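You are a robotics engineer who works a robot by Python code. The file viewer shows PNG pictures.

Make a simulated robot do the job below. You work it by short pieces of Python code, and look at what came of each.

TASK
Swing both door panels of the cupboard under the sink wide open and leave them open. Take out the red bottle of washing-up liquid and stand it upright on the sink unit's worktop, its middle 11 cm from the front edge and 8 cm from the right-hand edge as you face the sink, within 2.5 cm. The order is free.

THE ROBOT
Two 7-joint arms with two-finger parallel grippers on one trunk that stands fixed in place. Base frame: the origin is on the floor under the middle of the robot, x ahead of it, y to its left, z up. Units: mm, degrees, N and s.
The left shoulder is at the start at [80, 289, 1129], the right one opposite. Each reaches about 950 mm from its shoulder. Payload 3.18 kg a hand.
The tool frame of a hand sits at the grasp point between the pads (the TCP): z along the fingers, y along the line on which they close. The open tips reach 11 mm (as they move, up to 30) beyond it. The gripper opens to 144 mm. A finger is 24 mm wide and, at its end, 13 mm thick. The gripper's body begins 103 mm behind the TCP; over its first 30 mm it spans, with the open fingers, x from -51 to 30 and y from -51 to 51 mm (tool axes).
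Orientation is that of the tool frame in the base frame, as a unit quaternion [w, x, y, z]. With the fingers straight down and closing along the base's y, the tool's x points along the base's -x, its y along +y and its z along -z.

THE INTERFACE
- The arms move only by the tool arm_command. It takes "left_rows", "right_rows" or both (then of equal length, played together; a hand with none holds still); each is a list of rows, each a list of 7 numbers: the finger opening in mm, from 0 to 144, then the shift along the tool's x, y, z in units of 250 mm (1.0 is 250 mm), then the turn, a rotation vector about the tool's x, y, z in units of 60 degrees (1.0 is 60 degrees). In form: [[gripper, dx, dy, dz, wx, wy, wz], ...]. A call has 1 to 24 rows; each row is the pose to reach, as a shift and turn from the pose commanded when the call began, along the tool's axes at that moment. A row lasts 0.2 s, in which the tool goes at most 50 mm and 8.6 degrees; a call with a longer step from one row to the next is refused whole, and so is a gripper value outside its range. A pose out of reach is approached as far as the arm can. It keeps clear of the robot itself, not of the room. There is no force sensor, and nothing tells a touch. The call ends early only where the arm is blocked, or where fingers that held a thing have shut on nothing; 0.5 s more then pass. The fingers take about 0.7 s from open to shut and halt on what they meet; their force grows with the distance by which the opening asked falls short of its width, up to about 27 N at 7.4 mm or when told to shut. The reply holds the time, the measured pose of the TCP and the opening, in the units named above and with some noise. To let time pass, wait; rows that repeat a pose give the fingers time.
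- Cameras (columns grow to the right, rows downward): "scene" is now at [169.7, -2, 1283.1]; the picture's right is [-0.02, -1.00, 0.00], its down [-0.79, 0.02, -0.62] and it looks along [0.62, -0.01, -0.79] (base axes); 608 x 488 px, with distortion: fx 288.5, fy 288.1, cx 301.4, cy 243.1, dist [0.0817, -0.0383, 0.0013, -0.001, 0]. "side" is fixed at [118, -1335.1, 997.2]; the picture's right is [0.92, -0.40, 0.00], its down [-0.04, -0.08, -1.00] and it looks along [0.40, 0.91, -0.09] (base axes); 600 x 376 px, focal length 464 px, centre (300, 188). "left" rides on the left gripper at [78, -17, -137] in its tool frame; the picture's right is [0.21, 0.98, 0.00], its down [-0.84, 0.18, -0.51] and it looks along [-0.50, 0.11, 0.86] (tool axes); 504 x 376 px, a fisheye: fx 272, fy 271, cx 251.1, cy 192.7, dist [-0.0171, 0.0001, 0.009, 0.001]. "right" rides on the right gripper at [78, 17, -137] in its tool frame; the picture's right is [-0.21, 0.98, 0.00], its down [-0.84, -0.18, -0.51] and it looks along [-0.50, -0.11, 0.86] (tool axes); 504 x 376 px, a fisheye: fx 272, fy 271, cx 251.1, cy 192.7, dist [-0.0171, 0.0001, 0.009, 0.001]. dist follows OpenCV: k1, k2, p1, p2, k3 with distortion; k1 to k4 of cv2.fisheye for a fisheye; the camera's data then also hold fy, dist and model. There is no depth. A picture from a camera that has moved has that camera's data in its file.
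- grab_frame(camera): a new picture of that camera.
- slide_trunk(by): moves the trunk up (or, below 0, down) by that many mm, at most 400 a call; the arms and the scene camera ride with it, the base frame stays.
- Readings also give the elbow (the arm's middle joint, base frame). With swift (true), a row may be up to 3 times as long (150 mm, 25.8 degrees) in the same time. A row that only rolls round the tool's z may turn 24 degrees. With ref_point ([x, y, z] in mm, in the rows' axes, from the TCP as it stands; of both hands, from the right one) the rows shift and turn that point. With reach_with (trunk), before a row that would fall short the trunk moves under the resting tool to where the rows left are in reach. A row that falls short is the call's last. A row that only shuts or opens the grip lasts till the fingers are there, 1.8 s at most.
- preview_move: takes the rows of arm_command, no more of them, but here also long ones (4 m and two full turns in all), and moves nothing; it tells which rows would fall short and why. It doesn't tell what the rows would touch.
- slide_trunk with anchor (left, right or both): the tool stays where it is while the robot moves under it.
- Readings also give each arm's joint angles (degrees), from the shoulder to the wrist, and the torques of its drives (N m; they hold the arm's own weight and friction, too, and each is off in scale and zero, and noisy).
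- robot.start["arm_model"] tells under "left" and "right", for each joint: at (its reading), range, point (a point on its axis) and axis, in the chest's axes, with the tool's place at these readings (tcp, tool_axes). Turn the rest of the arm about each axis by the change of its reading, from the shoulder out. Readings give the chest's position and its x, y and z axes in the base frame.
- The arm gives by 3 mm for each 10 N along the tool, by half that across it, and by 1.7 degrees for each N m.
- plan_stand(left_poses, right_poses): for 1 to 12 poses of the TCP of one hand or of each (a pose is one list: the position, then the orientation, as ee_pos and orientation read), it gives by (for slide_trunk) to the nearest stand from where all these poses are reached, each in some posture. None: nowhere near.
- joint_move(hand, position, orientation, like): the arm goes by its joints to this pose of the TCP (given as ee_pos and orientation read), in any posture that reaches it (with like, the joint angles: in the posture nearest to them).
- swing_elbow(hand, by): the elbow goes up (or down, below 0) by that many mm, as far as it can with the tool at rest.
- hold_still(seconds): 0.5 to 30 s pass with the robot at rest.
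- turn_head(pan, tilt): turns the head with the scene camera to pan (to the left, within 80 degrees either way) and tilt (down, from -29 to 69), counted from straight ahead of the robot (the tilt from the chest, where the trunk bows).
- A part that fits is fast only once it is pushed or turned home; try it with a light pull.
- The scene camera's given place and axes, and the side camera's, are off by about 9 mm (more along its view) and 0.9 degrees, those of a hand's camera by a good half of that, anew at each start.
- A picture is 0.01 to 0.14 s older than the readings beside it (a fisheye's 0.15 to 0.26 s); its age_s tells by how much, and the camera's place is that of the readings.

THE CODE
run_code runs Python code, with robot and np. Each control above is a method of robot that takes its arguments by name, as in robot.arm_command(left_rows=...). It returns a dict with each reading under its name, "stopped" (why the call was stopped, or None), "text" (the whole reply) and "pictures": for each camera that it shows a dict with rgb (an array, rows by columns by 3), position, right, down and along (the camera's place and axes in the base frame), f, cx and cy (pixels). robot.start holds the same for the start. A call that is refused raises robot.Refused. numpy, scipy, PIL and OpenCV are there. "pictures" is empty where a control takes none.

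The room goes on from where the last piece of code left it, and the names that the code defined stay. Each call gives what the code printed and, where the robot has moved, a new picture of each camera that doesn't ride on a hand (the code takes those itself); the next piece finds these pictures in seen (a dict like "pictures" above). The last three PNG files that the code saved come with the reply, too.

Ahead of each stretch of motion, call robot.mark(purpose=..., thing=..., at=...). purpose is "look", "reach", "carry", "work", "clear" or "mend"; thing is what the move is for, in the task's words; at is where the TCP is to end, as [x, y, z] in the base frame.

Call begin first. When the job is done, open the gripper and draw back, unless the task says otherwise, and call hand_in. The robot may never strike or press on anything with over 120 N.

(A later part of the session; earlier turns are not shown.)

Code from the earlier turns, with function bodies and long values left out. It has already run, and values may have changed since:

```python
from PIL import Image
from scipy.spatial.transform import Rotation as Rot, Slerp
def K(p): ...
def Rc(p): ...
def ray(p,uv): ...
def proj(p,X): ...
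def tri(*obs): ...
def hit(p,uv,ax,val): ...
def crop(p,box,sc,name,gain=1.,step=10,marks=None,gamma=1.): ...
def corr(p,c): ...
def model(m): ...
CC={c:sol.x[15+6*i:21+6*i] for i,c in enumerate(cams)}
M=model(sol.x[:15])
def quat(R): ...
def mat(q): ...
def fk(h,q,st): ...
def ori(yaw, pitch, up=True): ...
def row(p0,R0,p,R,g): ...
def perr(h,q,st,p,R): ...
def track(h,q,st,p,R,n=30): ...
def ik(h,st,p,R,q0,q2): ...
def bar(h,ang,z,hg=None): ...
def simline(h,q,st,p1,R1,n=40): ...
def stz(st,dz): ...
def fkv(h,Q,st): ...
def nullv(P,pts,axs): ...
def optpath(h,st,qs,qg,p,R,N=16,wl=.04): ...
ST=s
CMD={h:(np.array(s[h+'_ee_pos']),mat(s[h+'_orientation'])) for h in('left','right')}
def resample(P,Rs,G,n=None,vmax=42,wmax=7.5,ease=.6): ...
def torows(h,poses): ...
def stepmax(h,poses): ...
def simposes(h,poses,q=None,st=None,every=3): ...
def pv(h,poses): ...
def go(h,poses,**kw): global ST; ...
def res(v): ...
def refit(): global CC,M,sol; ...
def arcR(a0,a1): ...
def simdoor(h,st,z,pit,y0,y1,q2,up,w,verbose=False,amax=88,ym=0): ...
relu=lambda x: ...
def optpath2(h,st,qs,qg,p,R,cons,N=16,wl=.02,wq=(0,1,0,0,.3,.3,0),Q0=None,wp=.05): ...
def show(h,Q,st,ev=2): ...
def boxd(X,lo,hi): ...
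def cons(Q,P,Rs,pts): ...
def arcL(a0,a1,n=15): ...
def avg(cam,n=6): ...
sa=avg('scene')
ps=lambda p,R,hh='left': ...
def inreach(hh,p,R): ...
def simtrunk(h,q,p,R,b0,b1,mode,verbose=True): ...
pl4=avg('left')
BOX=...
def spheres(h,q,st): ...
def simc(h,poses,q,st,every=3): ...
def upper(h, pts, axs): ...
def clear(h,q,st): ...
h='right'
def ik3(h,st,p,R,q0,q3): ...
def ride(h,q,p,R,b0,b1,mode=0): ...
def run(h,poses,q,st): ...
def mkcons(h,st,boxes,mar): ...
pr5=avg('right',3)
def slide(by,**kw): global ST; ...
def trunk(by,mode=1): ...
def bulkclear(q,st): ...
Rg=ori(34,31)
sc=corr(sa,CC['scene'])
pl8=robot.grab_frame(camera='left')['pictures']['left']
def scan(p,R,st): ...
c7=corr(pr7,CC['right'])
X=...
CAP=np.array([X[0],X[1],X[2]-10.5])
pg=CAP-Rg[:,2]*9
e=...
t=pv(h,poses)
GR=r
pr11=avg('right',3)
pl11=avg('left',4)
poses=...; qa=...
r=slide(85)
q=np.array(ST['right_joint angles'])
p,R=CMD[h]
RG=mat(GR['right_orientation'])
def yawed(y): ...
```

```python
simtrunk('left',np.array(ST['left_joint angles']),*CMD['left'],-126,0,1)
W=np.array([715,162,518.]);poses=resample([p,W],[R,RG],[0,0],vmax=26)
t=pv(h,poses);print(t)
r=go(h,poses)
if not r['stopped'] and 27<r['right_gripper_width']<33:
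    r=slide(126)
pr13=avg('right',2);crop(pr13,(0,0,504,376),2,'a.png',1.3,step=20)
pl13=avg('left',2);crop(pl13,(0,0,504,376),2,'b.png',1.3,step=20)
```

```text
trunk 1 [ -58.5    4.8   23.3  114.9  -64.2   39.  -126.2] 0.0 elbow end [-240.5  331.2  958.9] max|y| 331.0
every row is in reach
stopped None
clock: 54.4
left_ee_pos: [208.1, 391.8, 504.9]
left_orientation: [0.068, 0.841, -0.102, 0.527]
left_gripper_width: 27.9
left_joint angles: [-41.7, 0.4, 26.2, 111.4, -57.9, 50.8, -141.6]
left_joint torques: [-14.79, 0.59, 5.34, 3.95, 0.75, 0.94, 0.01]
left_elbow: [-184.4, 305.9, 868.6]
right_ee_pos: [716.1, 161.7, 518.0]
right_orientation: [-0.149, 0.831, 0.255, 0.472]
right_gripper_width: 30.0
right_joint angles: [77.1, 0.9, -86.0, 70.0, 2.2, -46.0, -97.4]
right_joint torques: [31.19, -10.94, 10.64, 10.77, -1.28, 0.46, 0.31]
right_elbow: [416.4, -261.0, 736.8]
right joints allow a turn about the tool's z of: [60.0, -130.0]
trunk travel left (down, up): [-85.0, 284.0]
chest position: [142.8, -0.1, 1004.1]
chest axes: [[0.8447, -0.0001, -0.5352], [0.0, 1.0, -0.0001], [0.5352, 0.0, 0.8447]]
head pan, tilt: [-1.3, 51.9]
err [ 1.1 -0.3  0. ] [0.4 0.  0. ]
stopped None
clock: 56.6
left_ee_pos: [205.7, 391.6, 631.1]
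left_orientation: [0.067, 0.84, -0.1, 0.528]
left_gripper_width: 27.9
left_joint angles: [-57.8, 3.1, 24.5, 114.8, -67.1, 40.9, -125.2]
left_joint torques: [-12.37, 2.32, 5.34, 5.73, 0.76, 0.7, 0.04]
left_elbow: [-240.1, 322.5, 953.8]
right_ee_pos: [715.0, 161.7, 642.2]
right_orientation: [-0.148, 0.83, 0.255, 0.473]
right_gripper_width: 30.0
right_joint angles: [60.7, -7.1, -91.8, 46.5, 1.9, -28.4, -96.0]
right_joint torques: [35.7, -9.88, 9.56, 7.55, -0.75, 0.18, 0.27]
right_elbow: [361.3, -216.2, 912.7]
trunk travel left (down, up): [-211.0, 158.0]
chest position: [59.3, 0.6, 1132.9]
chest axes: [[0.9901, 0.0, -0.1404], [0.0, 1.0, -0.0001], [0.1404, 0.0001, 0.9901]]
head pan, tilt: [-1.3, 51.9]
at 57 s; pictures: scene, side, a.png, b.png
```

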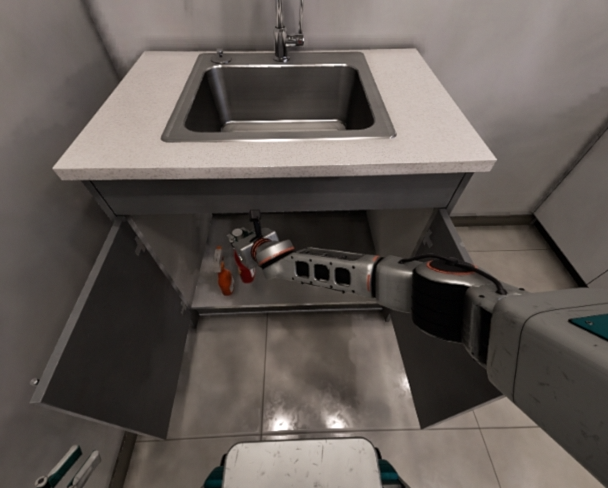

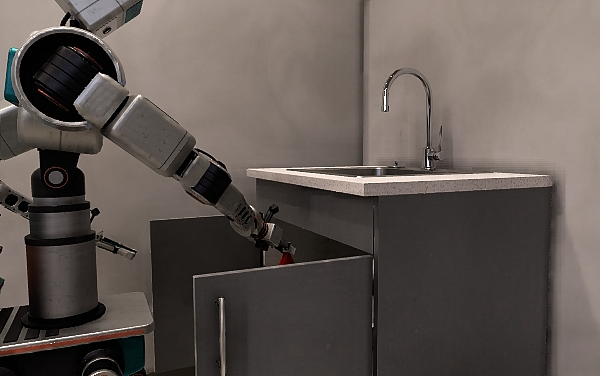

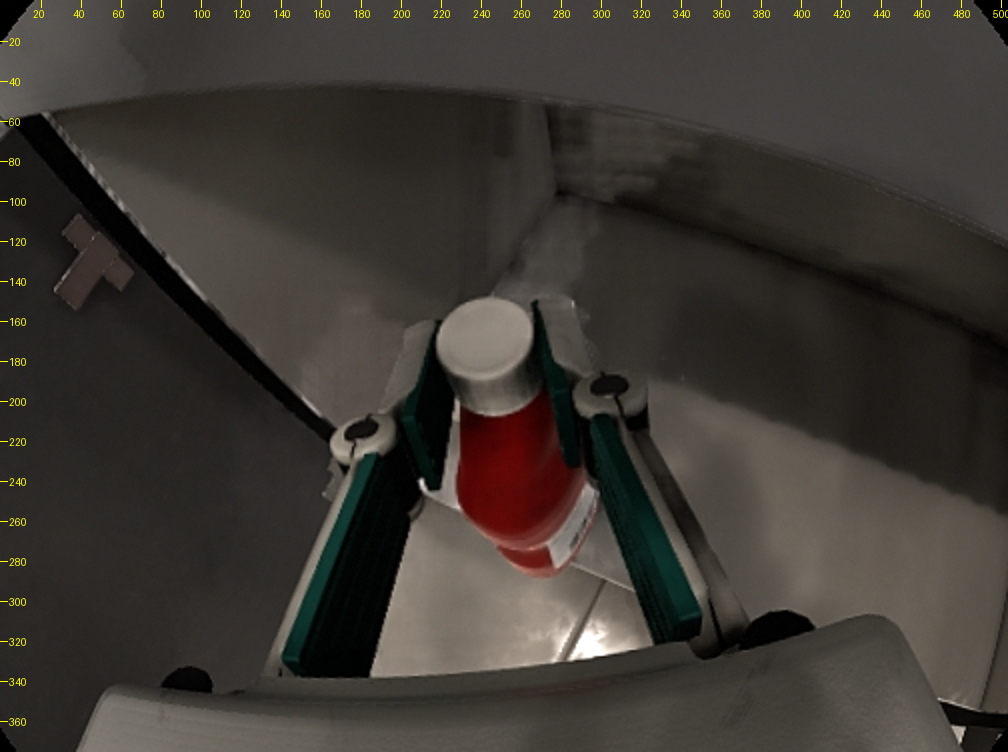

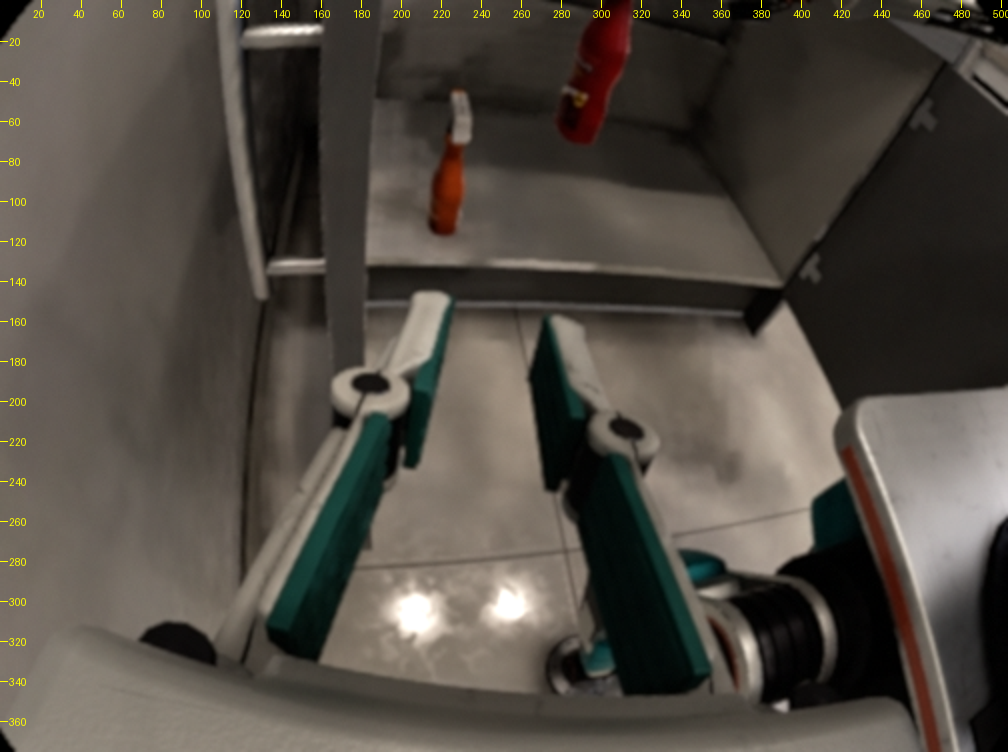

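```python
TGT=np.array([680.3+110,-422.6+80]);YP=22
def tcpfor(c,z,yaw=YP): return np.r_[np.array(c)-10*np.array([np.cos(np.radians(yaw)),np.sin(np.radians(yaw))]),z]
p,R=CMD[h]
WP=[p,[635,125,700],[592,50,850],[585,-70,1020],[610,-200,1150],[690,-290,1182],tcpfor(TGT,1152)]
poses=resample(WP,[R]+[yawed(y) for y in(34,33,31,27,24,YP)],[0]*7,n=24,vmax=45,ease=.6)
print(stepmax(h,poses),pv(h,poses));qa=simc(h,poses,np.array(ST['right_joint angles']),ST,2)
def botclear(p):
    C=np.array([p+[8,5,-d] for d in np.linspace(0,215,12)]);return min(boxd(C+[42,0,0],*BOX[k]).min() for k in('top','apron'))
print([round(botclear(a[0])) for a in poses])
```

```text
(24, np.float64(40.8), np.float64(1.02)) every row is in reach
   2 [ 59.7   1.7 -90.7  66.6   6.3 -41.7 -95.3] 0.0 tcp [674.6 145.2 666.2] el [ 364.8 -267.7  903.4] (49, 'fin', 'apron') 13.0
   4 [ 59.4  11.4 -88.7  89.9  13.4 -57.9 -94.6] 0.0 tcp [621.6 114.9 719.4] el [ 362.8 -329.2  903.7] (54, 'tip', 'apron') 11.0
   6 [ 62.2  18.2 -85.5 105.9  22.9 -69.7 -94.7] 0.0 tcp [598.7  80.9 789.7] el [ 368.5 -372.4  923.7] (75, 'tip', 'apron') 7.0
   8 [ 66.9  24.1 -81.2 117.3  33.9 -78.1 -94.6] 0.0 tcp [591.2  43.3 861.8] el [ 376.5 -408.6  955.6] (46, 'tip', 'top') 6.0
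   10 [ 72.7  30.6 -76.4 125.7  45.8 -83.5 -94.4] 0.0 tcp [587.4  -0.8 930.4] el [ 379.2 -447.4  996. ] (47, 'tip', 'top') 6.0
   12 [ 79.4  38.1 -71.2 131.3  58.3 -85.7 -95.3] 0.0 tcp [585.5 -50.1 995.5] el [ 370.9 -489.4 1042.1] (84, 'tip', 'top') 6.0
   14 [ 86.4  46.  -65.9 133.6  71.2 -85.6 -98.4] 0.0 tcp [ 584.9 -102.3 1058.3] el [ 349.4 -529.9 1087.1] (138, 'tip', 'top') 7.0
   16 [  92.3   53.4  -60.9  131.5   83.5  -84.2 -105.2] 0.0 tcp [ 592.7 -158.5 1116.9] el [ 318.5 -563.8 1121.1] (190, 'tip', 'top') 6.0
   18 [  95.2   58.2  -57.2  123.6   92.4  -82.4 -116.1] 0.0 tcp [ 622.2 -219.2 1161.8] el [ 293.8 -583.5 1136.2] (228, 'tip', 'top') 6.0
   20 [  94.9   58.8  -55.3  111.5   95.9  -80.  -128.8] 0.0 tcp [ 674.9 -277.4 1181.9] el [ 290.3 -586.  1136.2] (246, 'tip', 'top') 6.0
   22 [  92.3   55.9  -54.5   97.9   94.9  -75.5 -141.5] 0.0 tcp [ 740.2 -323.7 1169.5] el [ 305.  -575.1 1125.6] (233, 'tip', 'top') 7.0
   24 [  90.7   52.9  -54.3   89.1   93.8  -72.2 -149. ] 0.0 tcp [ 781.  -346.3 1152. ] el [ 319.1 -563.1 1117.4] (216, 'tip', 'top') 3.0
[80, 64, 47, 49, 62, 70, 63, 41, 39, 41, 42, 43, 43, 43, 41, 35, 29, 37, 50, 57, 55, 44, 33, 27]
at 57 s; pictures: scene, side
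```

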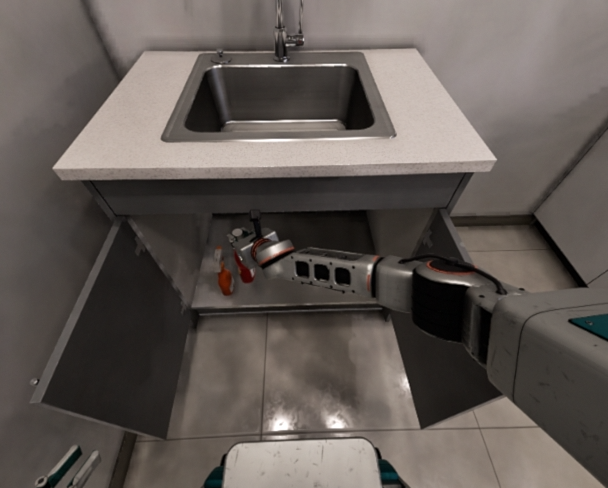

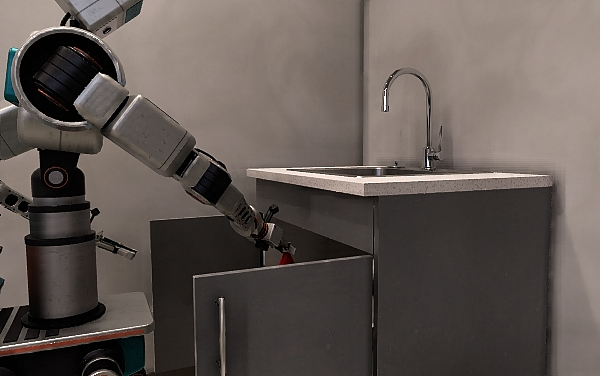

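```python
YP=27
WP=[p,[635,125,700],[588,50,850],[580,-70,1020],[598,-195,1158],[688,-290,1194],tcpfor(TGT,1152,YP)]
poses=resample(WP,[R]+[yawed(y) for y in(34,33,32,30,28,YP)],[0]*7,n=24,vmax=45,ease=.6)
t=pv(h,poses);print(stepmax(h,poses),t,[round(botclear(a[0])) for a in poses]);qa=simc(h,poses,np.array(ST['right_joint angles']),ST,6)
if 'every row' in t:
    robot.mark(purpose='carry',thing='red bottle of washing-up liquid',at=tcpfor(TGT,1120,YP).tolist())
    r=go(h,poses)
    pr14=avg('right',3);pc=corr(pr14,CC['right']);crop(pr14,(0,0,504,376),2,'a.png',1.1,step=20,marks=proj(pc,[M['FRt'],M['BRt'],[*TGT,909],[900,-422,909]]))
    s14=avg('side',3);cs=corr(s14,CC['side']);crop(s14,(330,50,450,205),7,'b.png',1.3,marks=proj(cs,[M['FRt'],[*TGT,909],r['right_ee_pos']]))
    c14=avg('scene',3);sc=corr(c14,CC['scene']);crop(c14,(390,10,530,180),6,'c.png',1.1,marks=proj(sc,[M['FRt'],[*TGT,909],r['right_ee_pos']]))
```

```text
(24, np.float64(41.8), np.float64(0.63)) every row is in reach [80, 63, 47, 50, 64, 74, 62, 43, 43, 45, 46, 47, 49, 50, 49, 44, 44, 53, 65, 70, 64, 50, 35, 27]
   6 [ 62.1  18.5 -85.3 107.   23.3 -70.7 -94.5] 0.0 tcp [595.3  79.4 793.3] el [ 368.  -374.2  923.7] (78, 'tip', 'apron') 7.0
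   12 [ 79.9  39.6 -70.4 132.5  59.9 -85.1 -96.3] 0.0 tcp [ 580.8  -56.4 1002.6] el [ 366.8 -497.2 1046.9] (93, 'tip', 'top') 7.0
   18 [  96.1   59.2  -55.7  122.    97.1  -81.1 -121.7] 0.0 tcp [ 617.6 -223.2 1176.8] el [ 288.  -587.6 1140.6] (243, 'tip', 'top') 7.0
   24 [  90.    52.6  -52.6   85.8   99.9  -72.  -157.9] 0.0 tcp [ 781.4 -347.1 1152. ] el [ 320.  -562.3 1115.1] (216, 'tip', 'top') 3.0
stopped None
clock: 62.9
left_ee_pos: [207.1, 392.5, 631.5]
left_orientation: [0.066, 0.84, -0.1, 0.529]
left_gripper_width: 27.9
left_joint angles: [-57.8, 3.1, 24.5, 114.8, -67.0, 40.9, -125.2]
left_joint torques: [-11.79, 1.27, 5.29, 5.55, 0.78, 0.73, 0.0]
left_elbow: [-240.1, 322.5, 953.8]
right_ee_pos: [781.7, -346.3, 1153.7]
right_orientation: [-0.117, 0.845, 0.205, 0.479]
right_gripper_width: 30.0
right_joint angles: [89.5, 52.3, -51.5, 86.2, 99.5, -73.0, -157.3]
right_joint torques: [36.4, 1.67, 14.86, 2.77, 0.05, 1.99, 0.39]
right_elbow: [322.1, -562.4, 1111.5]
right joints allow a turn about the tool's z of: [330.0, -10.0]
trunk travel left (down, up): [-211.0, 158.0]
chest position: [59.5, 0.4, 1132.9]
chest axes: [[0.9901, 0.0, -0.1405], [0.0, 1.0, 0.0001], [0.1405, -0.0001, 0.9901]]
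head pan, tilt: [-1.3, 51.9]
err [0.3 0.8 1.7] [-0. -0.  0.]
at 63 s; pictures: scene, side, a.png, b.png, c.png
```

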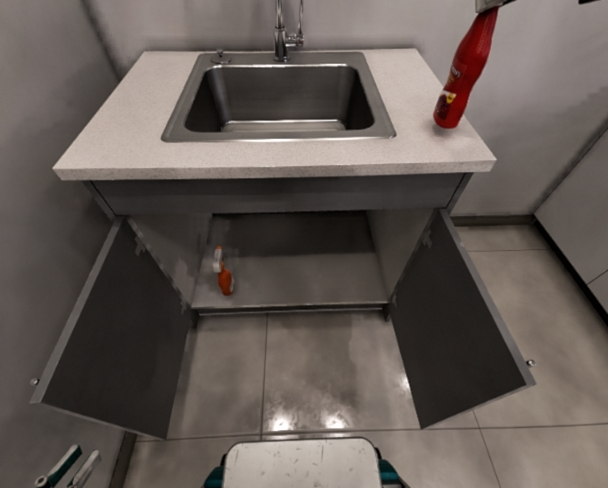

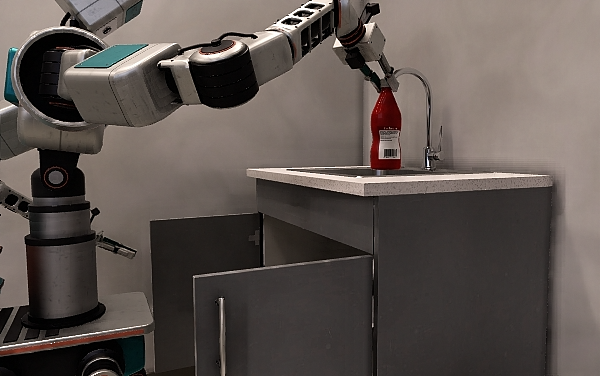

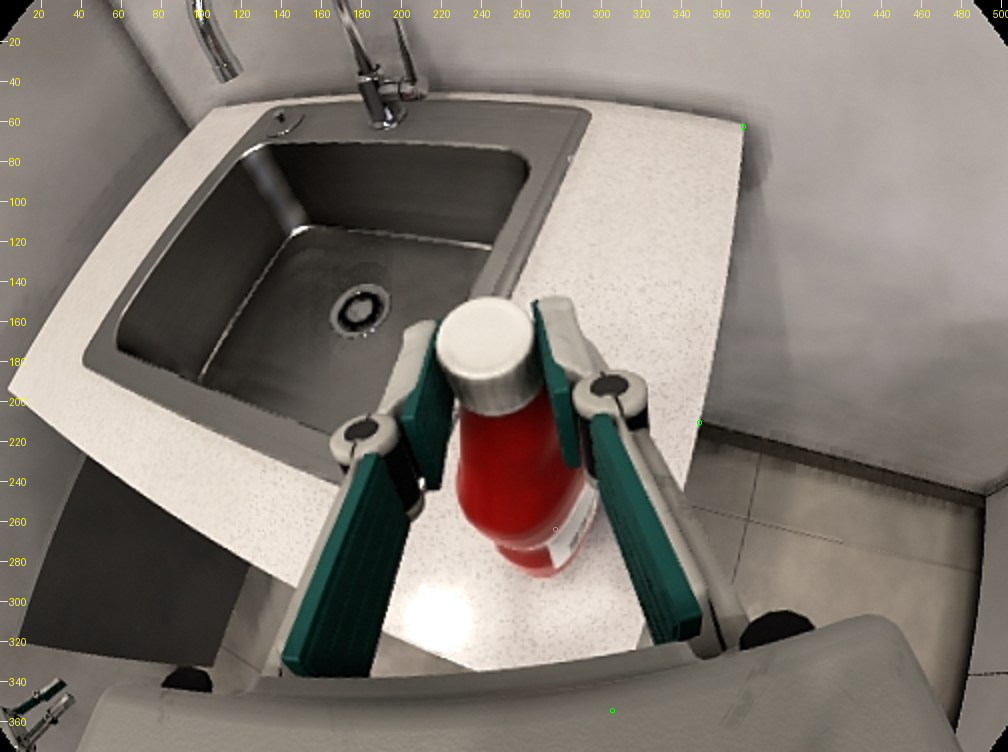

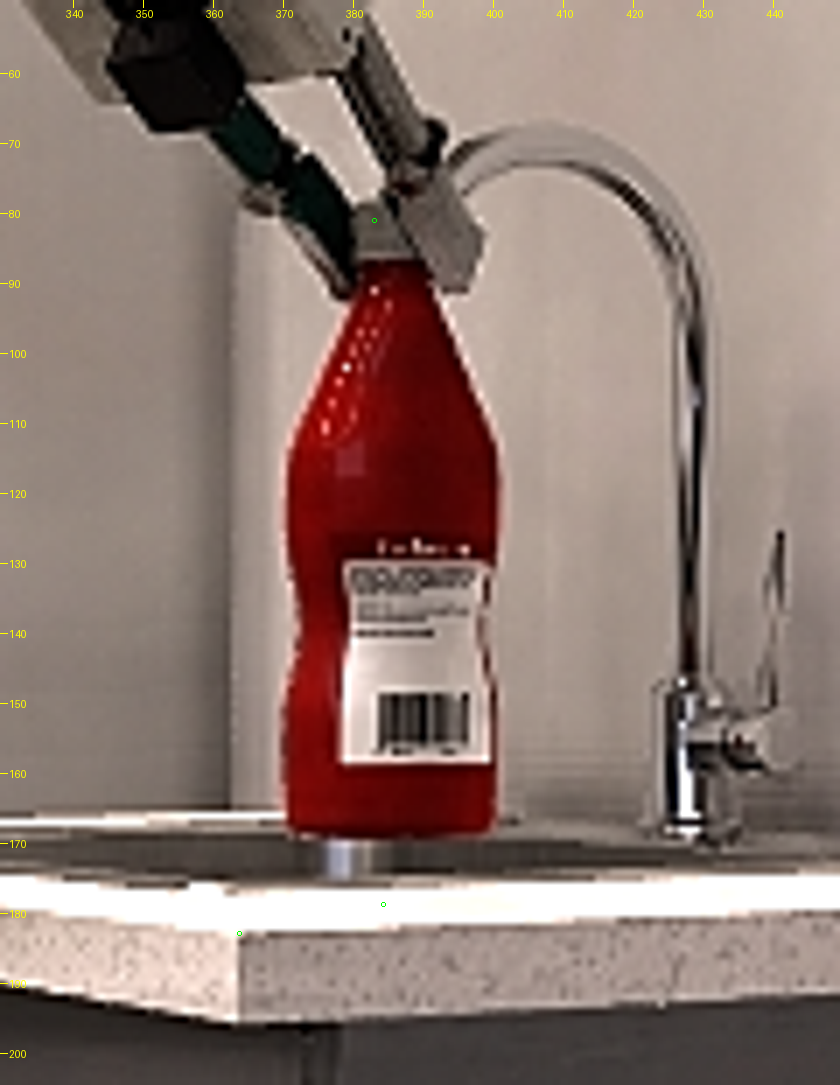

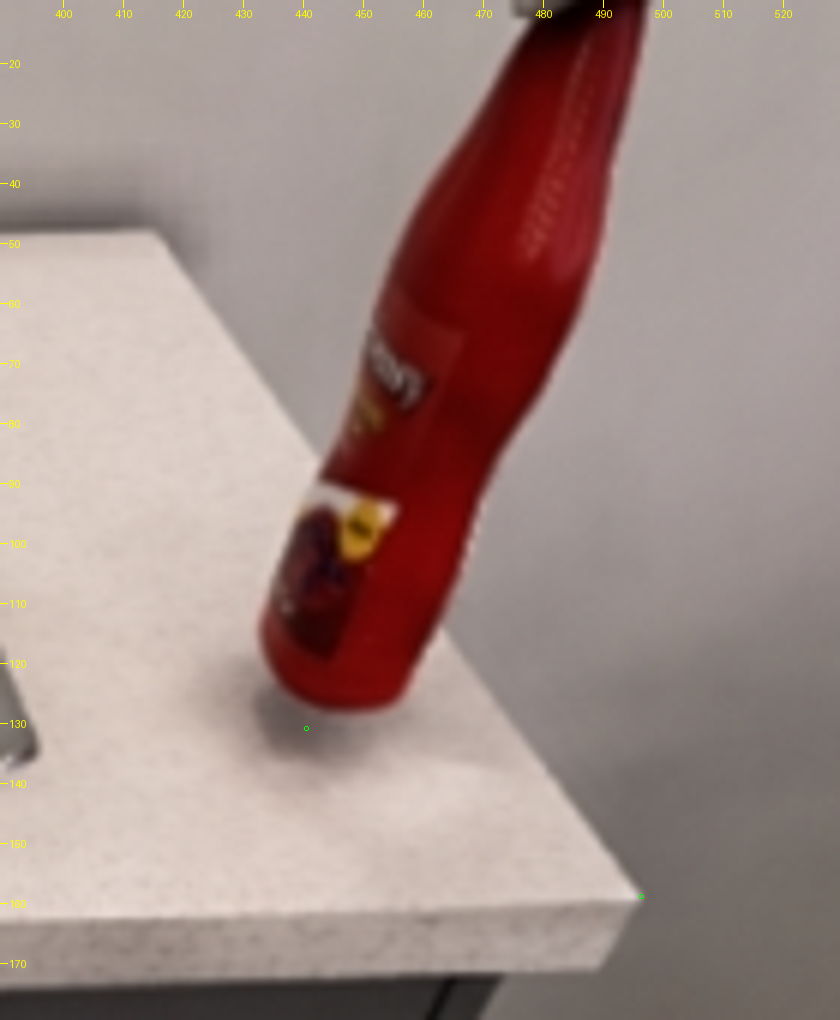

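```python
b=hit(cs,(385.2,168.7),1,-342);print(b)
p,R=CMD[h];pe=p+[-2.5,0,-(b[2]-908)-1.0]
poses=[(p+(pe-p)*t,R,0) for t in(.2,.5,.75,.92,1)]
robot.mark(purpose='carry',thing='red bottle of washing-up liquid',at=pe.tolist())
r=go(h,poses)
s15=avg('side',3);crop(s15,(330,50,450,205),7,'b.png',1.0,marks=proj(cs,[M['FRt'],[*TGT,908],r['right_ee_pos']]))
c15=avg('scene',3);sc=corr(c15,CC['scene']);crop(c15,(390,10,530,180),6,'c.png',1.1,marks=proj(sc,[M['FRt'],[*TGT,908]]))
```

```text
[ 793.4 -342.   934.3]
stopped None
clock: 64.3
left_ee_pos: [207.1, 392.5, 631.6]
left_orientation: [0.067, 0.84, -0.102, 0.529]
left_gripper_width: 27.9
left_joint angles: [-57.8, 3.1, 24.5, 114.8, -67.0, 40.9, -125.2]
left_joint torques: [-11.78, 1.88, 5.05, 4.83, 0.73, 0.75, 0.03]
left_elbow: [-240.1, 322.5, 953.8]
right_ee_pos: [778.1, -347.8, 1127.1]
right_orientation: [-0.117, 0.845, 0.204, 0.48]
right_gripper_width: 30.0
right_joint angles: [86.1, 53.6, -51.2, 88.2, 97.6, -69.8, -158.1]
right_joint torques: [34.55, 2.25, 14.01, 3.6, 0.03, 1.69, 0.38]
right_elbow: [314.2, -568.2, 1100.6]
right joints allow a turn about the tool's z of: [330.0, -10.0]
trunk travel left (down, up): [-211.0, 158.0]
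chest position: [59.5, 0.4, 1133.0]
chest axes: [[0.9901, 0.0, -0.1405], [0.0, 1.0, 0.0001], [0.1405, -0.0001, 0.9901]]
head pan, tilt: [-1.3, 51.9]
err [-0.8 -0.7  2.4] [ 0.1 -0.1 -0.1]
at 64 s; pictures: scene, side, b.png, c.png
```

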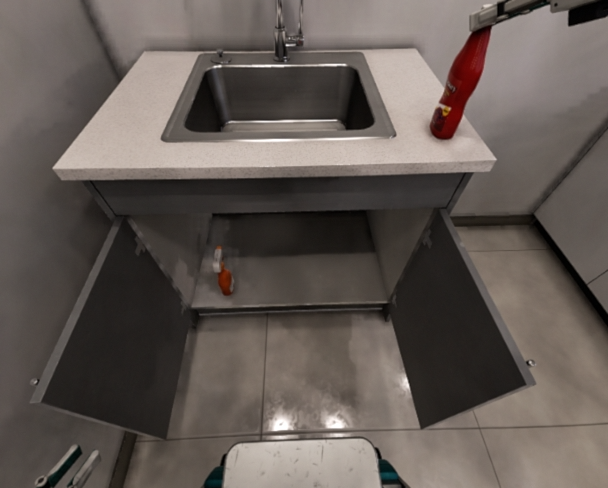

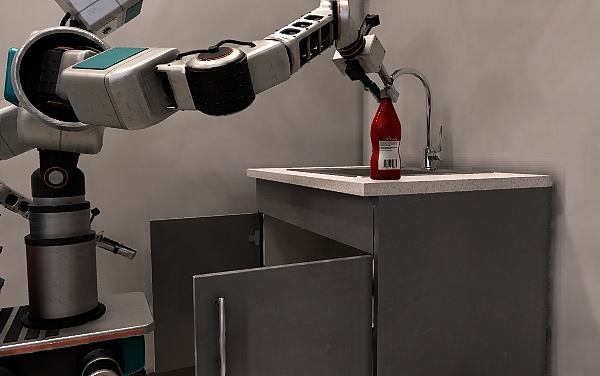

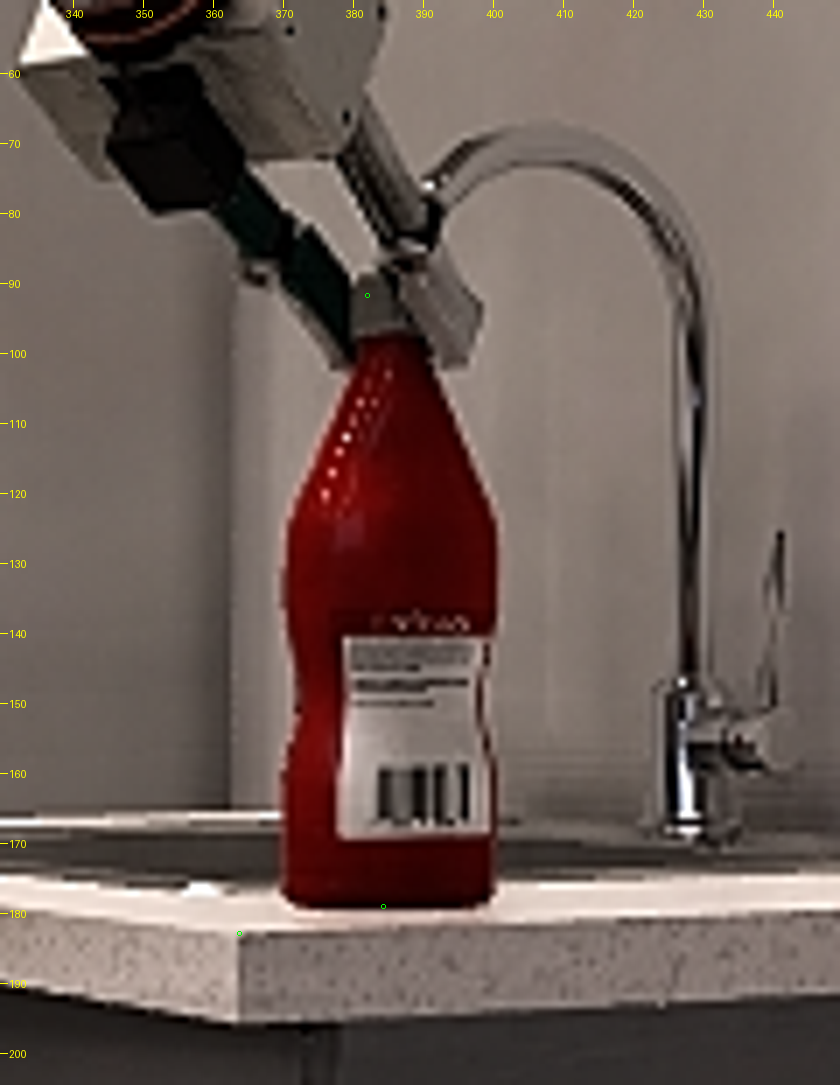

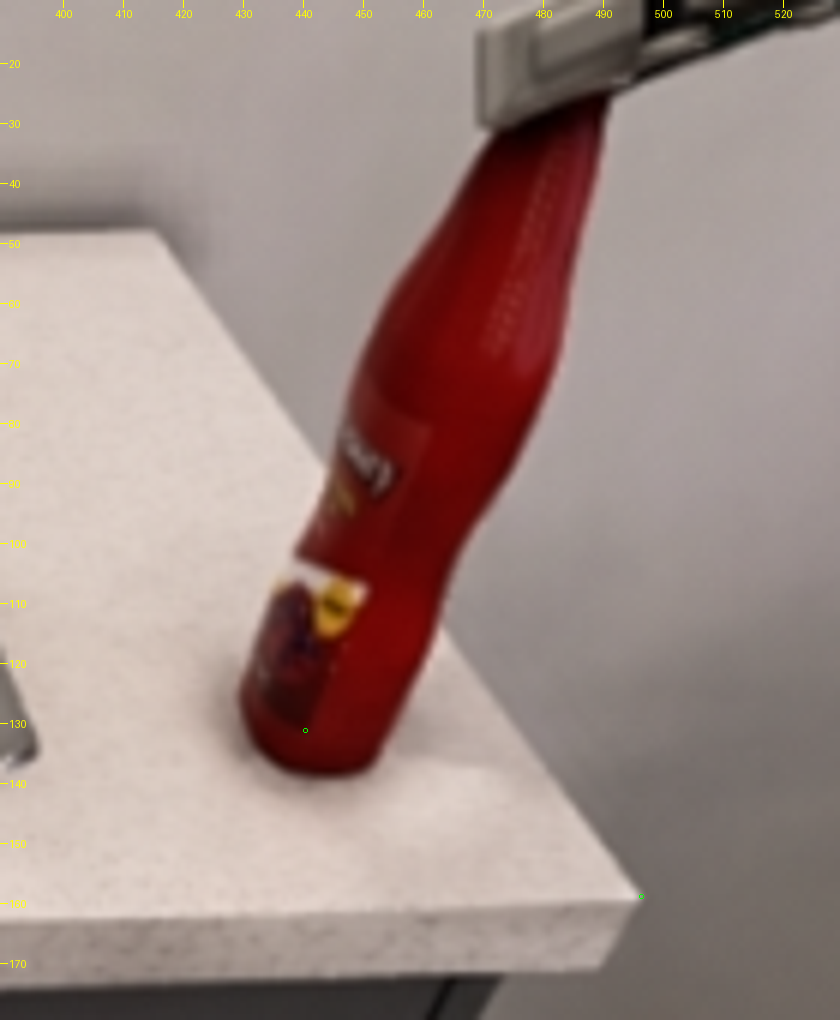

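```python
p,R=CMD[h];pe=p-R[:,2]*140
poses=[(p,R,38),(p,R,64)]+resample([p,pe],[R,R],[64,90],vmax=32)
print(pv(h,poses))
robot.mark(purpose='clear',thing='red bottle of washing-up liquid',at=pe.tolist())
r=go(h,poses)
s16=avg('side',3);c16=avg('scene',3);pr16=avg('right',3);sc=corr(c16,CC['scene']);pc=corr(pr16,CC['right'])
crop(s16,(330,70,450,205),7,'a.png',1.0,marks=proj(cs,[[*TGT,908],[*TGT,1134]]))
crop(c16,(400,0,530,170),6,'b.png',1.1,marks=proj(sc,[[*TGT,908],[*TGT,1134]]))
crop(pr16,(0,0,504,376),2,'c.png',1.0,step=20,marks=proj(pc,[M['FRt'],[*TGT,908],[*TGT,1134]]))
```

```text
every row is in reach
stopped None
clock: 67.4
left_ee_pos: [206.9, 392.5, 631.5]
left_orientation: [0.067, 0.84, -0.101, 0.529]
left_gripper_width: 27.9
left_joint angles: [-57.8, 3.1, 24.5, 114.8, -67.0, 40.9, -125.2]
left_joint torques: [-11.87, 2.15, 5.06, 5.39, 0.76, 0.77, 0.03]
left_elbow: [-240.1, 322.5, 953.8]
right_ee_pos: [672.8, -401.2, 1200.7]
right_orientation: [-0.116, 0.845, 0.204, 0.481]
right_gripper_width: 91.2
right_joint angles: [89.9, 68.6, -46.3, 101.0, 111.5, -79.0, -152.7]
right_joint torques: [23.41, 1.64, 11.66, -0.52, -0.03, 1.13, 0.28]
right_elbow: [233.8, -617.7, 1127.9]
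right joints allow a turn about the tool's z of: [330.0, -20.0]
trunk travel left (down, up): [-211.0, 158.0]
chest position: [59.1, 0.5, 1132.9]
chest axes: [[0.9901, 0.0, -0.1402], [0.0, 1.0, 0.0], [0.1402, 0.0, 0.9901]]
head pan, tilt: [-1.3, 51.9]
err [0.6 1.1 4.2] [-0.  -0.2 -0.2]
at 67 s; pictures: scene, side, a.png, b.png, c.png
```

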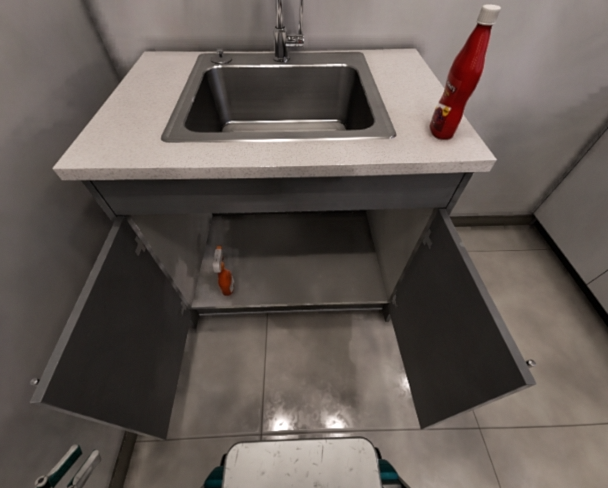

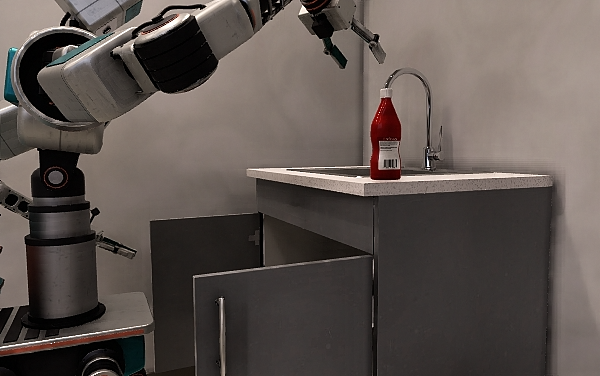

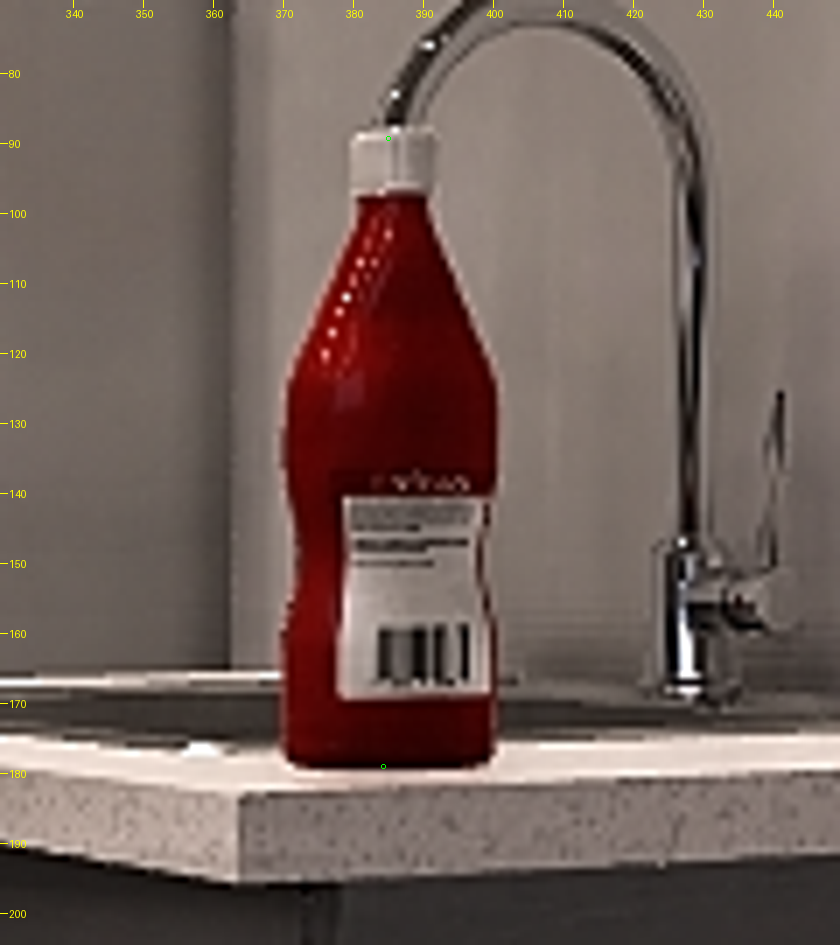

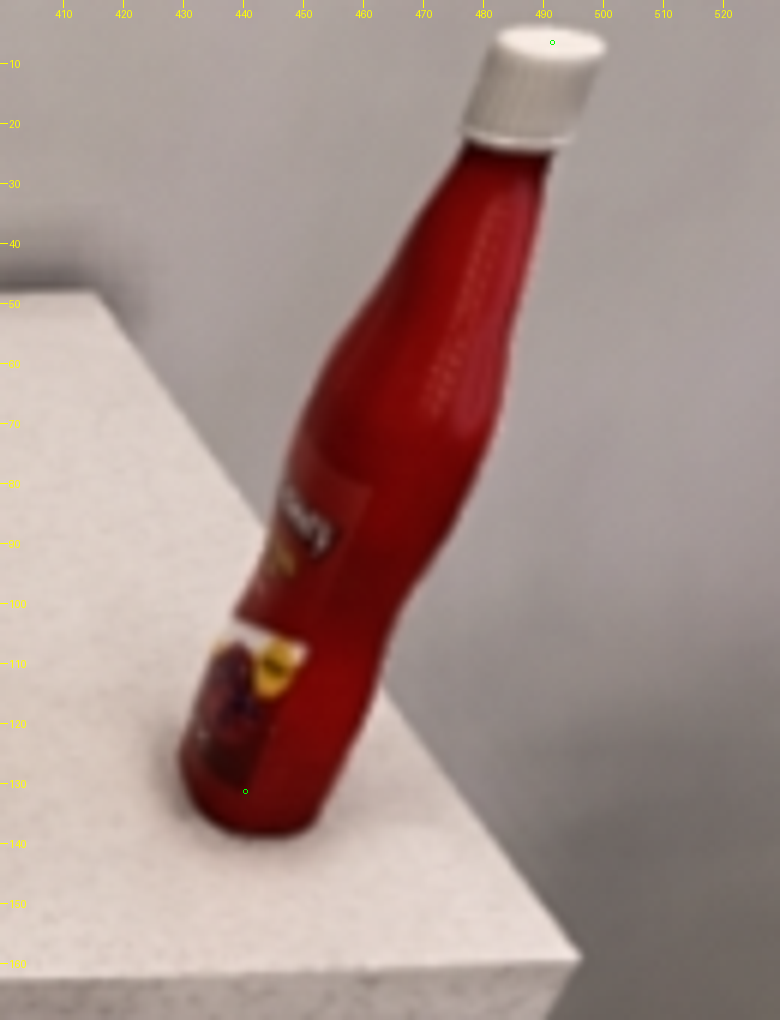

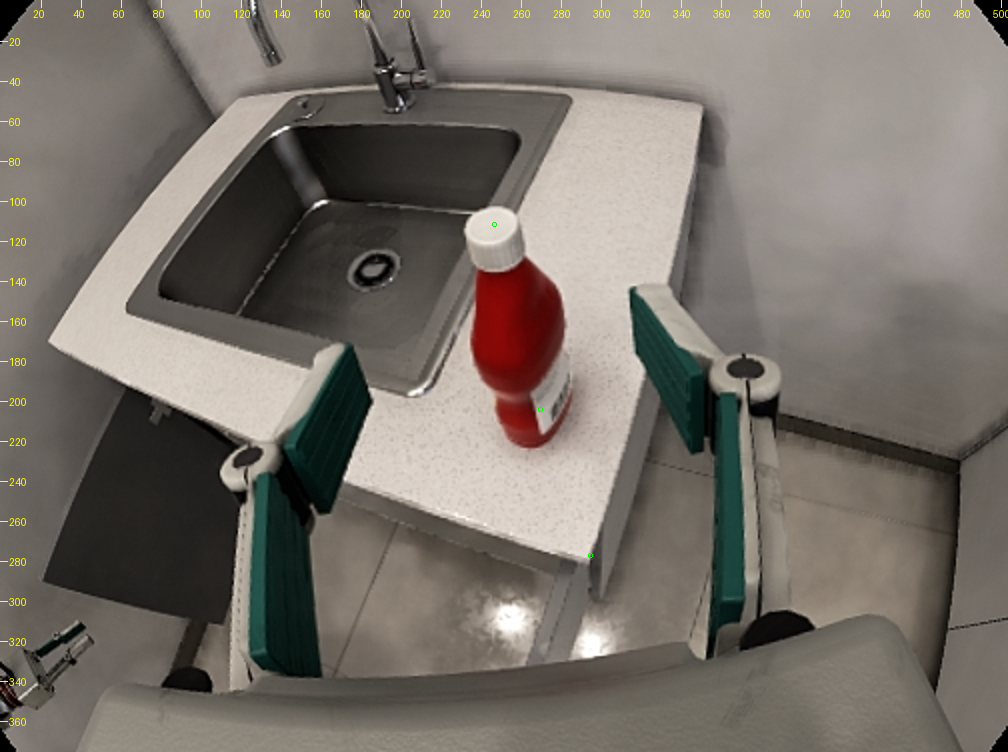

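```python
X,e=tri((sc,(491.3,6.5)),(cs,(385.4,88.6)),(pc,(245,112)));C,e2=tri((sc,(496.3,158.8)),(cs,(363.5,183)),(pc,(294,279)))
print(X,e,C,e2,'from front',X[0]-C[0],'from right',X[1]-C[1])
a=hit(sc,(535.5,383),2,731);b=hit(sc,(30,402),2,731)
print('doors',np.degrees(np.arctan2(720-a[0],a[1]+400)),np.degrees(np.arctan2(719-b[0],459.5-b[1])))
a=np.hstack([sa['rgb'][235:310,200:245],c16['rgb'][235:310,200:245]]);Image.fromarray(np.clip(a*1.6,0,255).astype(np.uint8)).resize((720,600),Image.BICUBIC).save('a.png')
```

```text
[ 790.1 -341.9 1134.8] [array([ 0.1, -0.4]), array([-0.6,  0.5]), array([ 1.1, -0.9])] [ 679.1 -422.   907.4] [array([0.3, 0.5]), array([-0.3, -0.2]), array([ 0.2, -0.9])] from front 111.00192922659062 from right 80.12389857972573
doors 90.5935838727972 87.4381154843354
at 67 s; pictures: a.png
```

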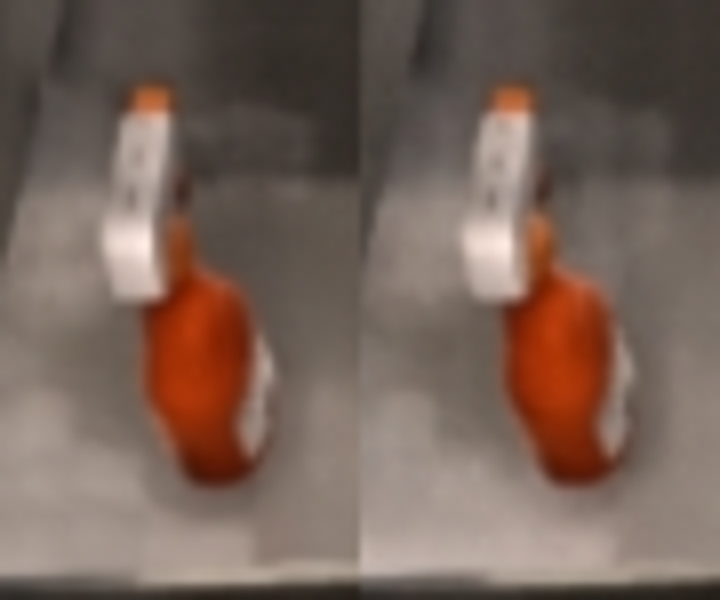

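Request:
hand_in()

```text
Handed in.
```

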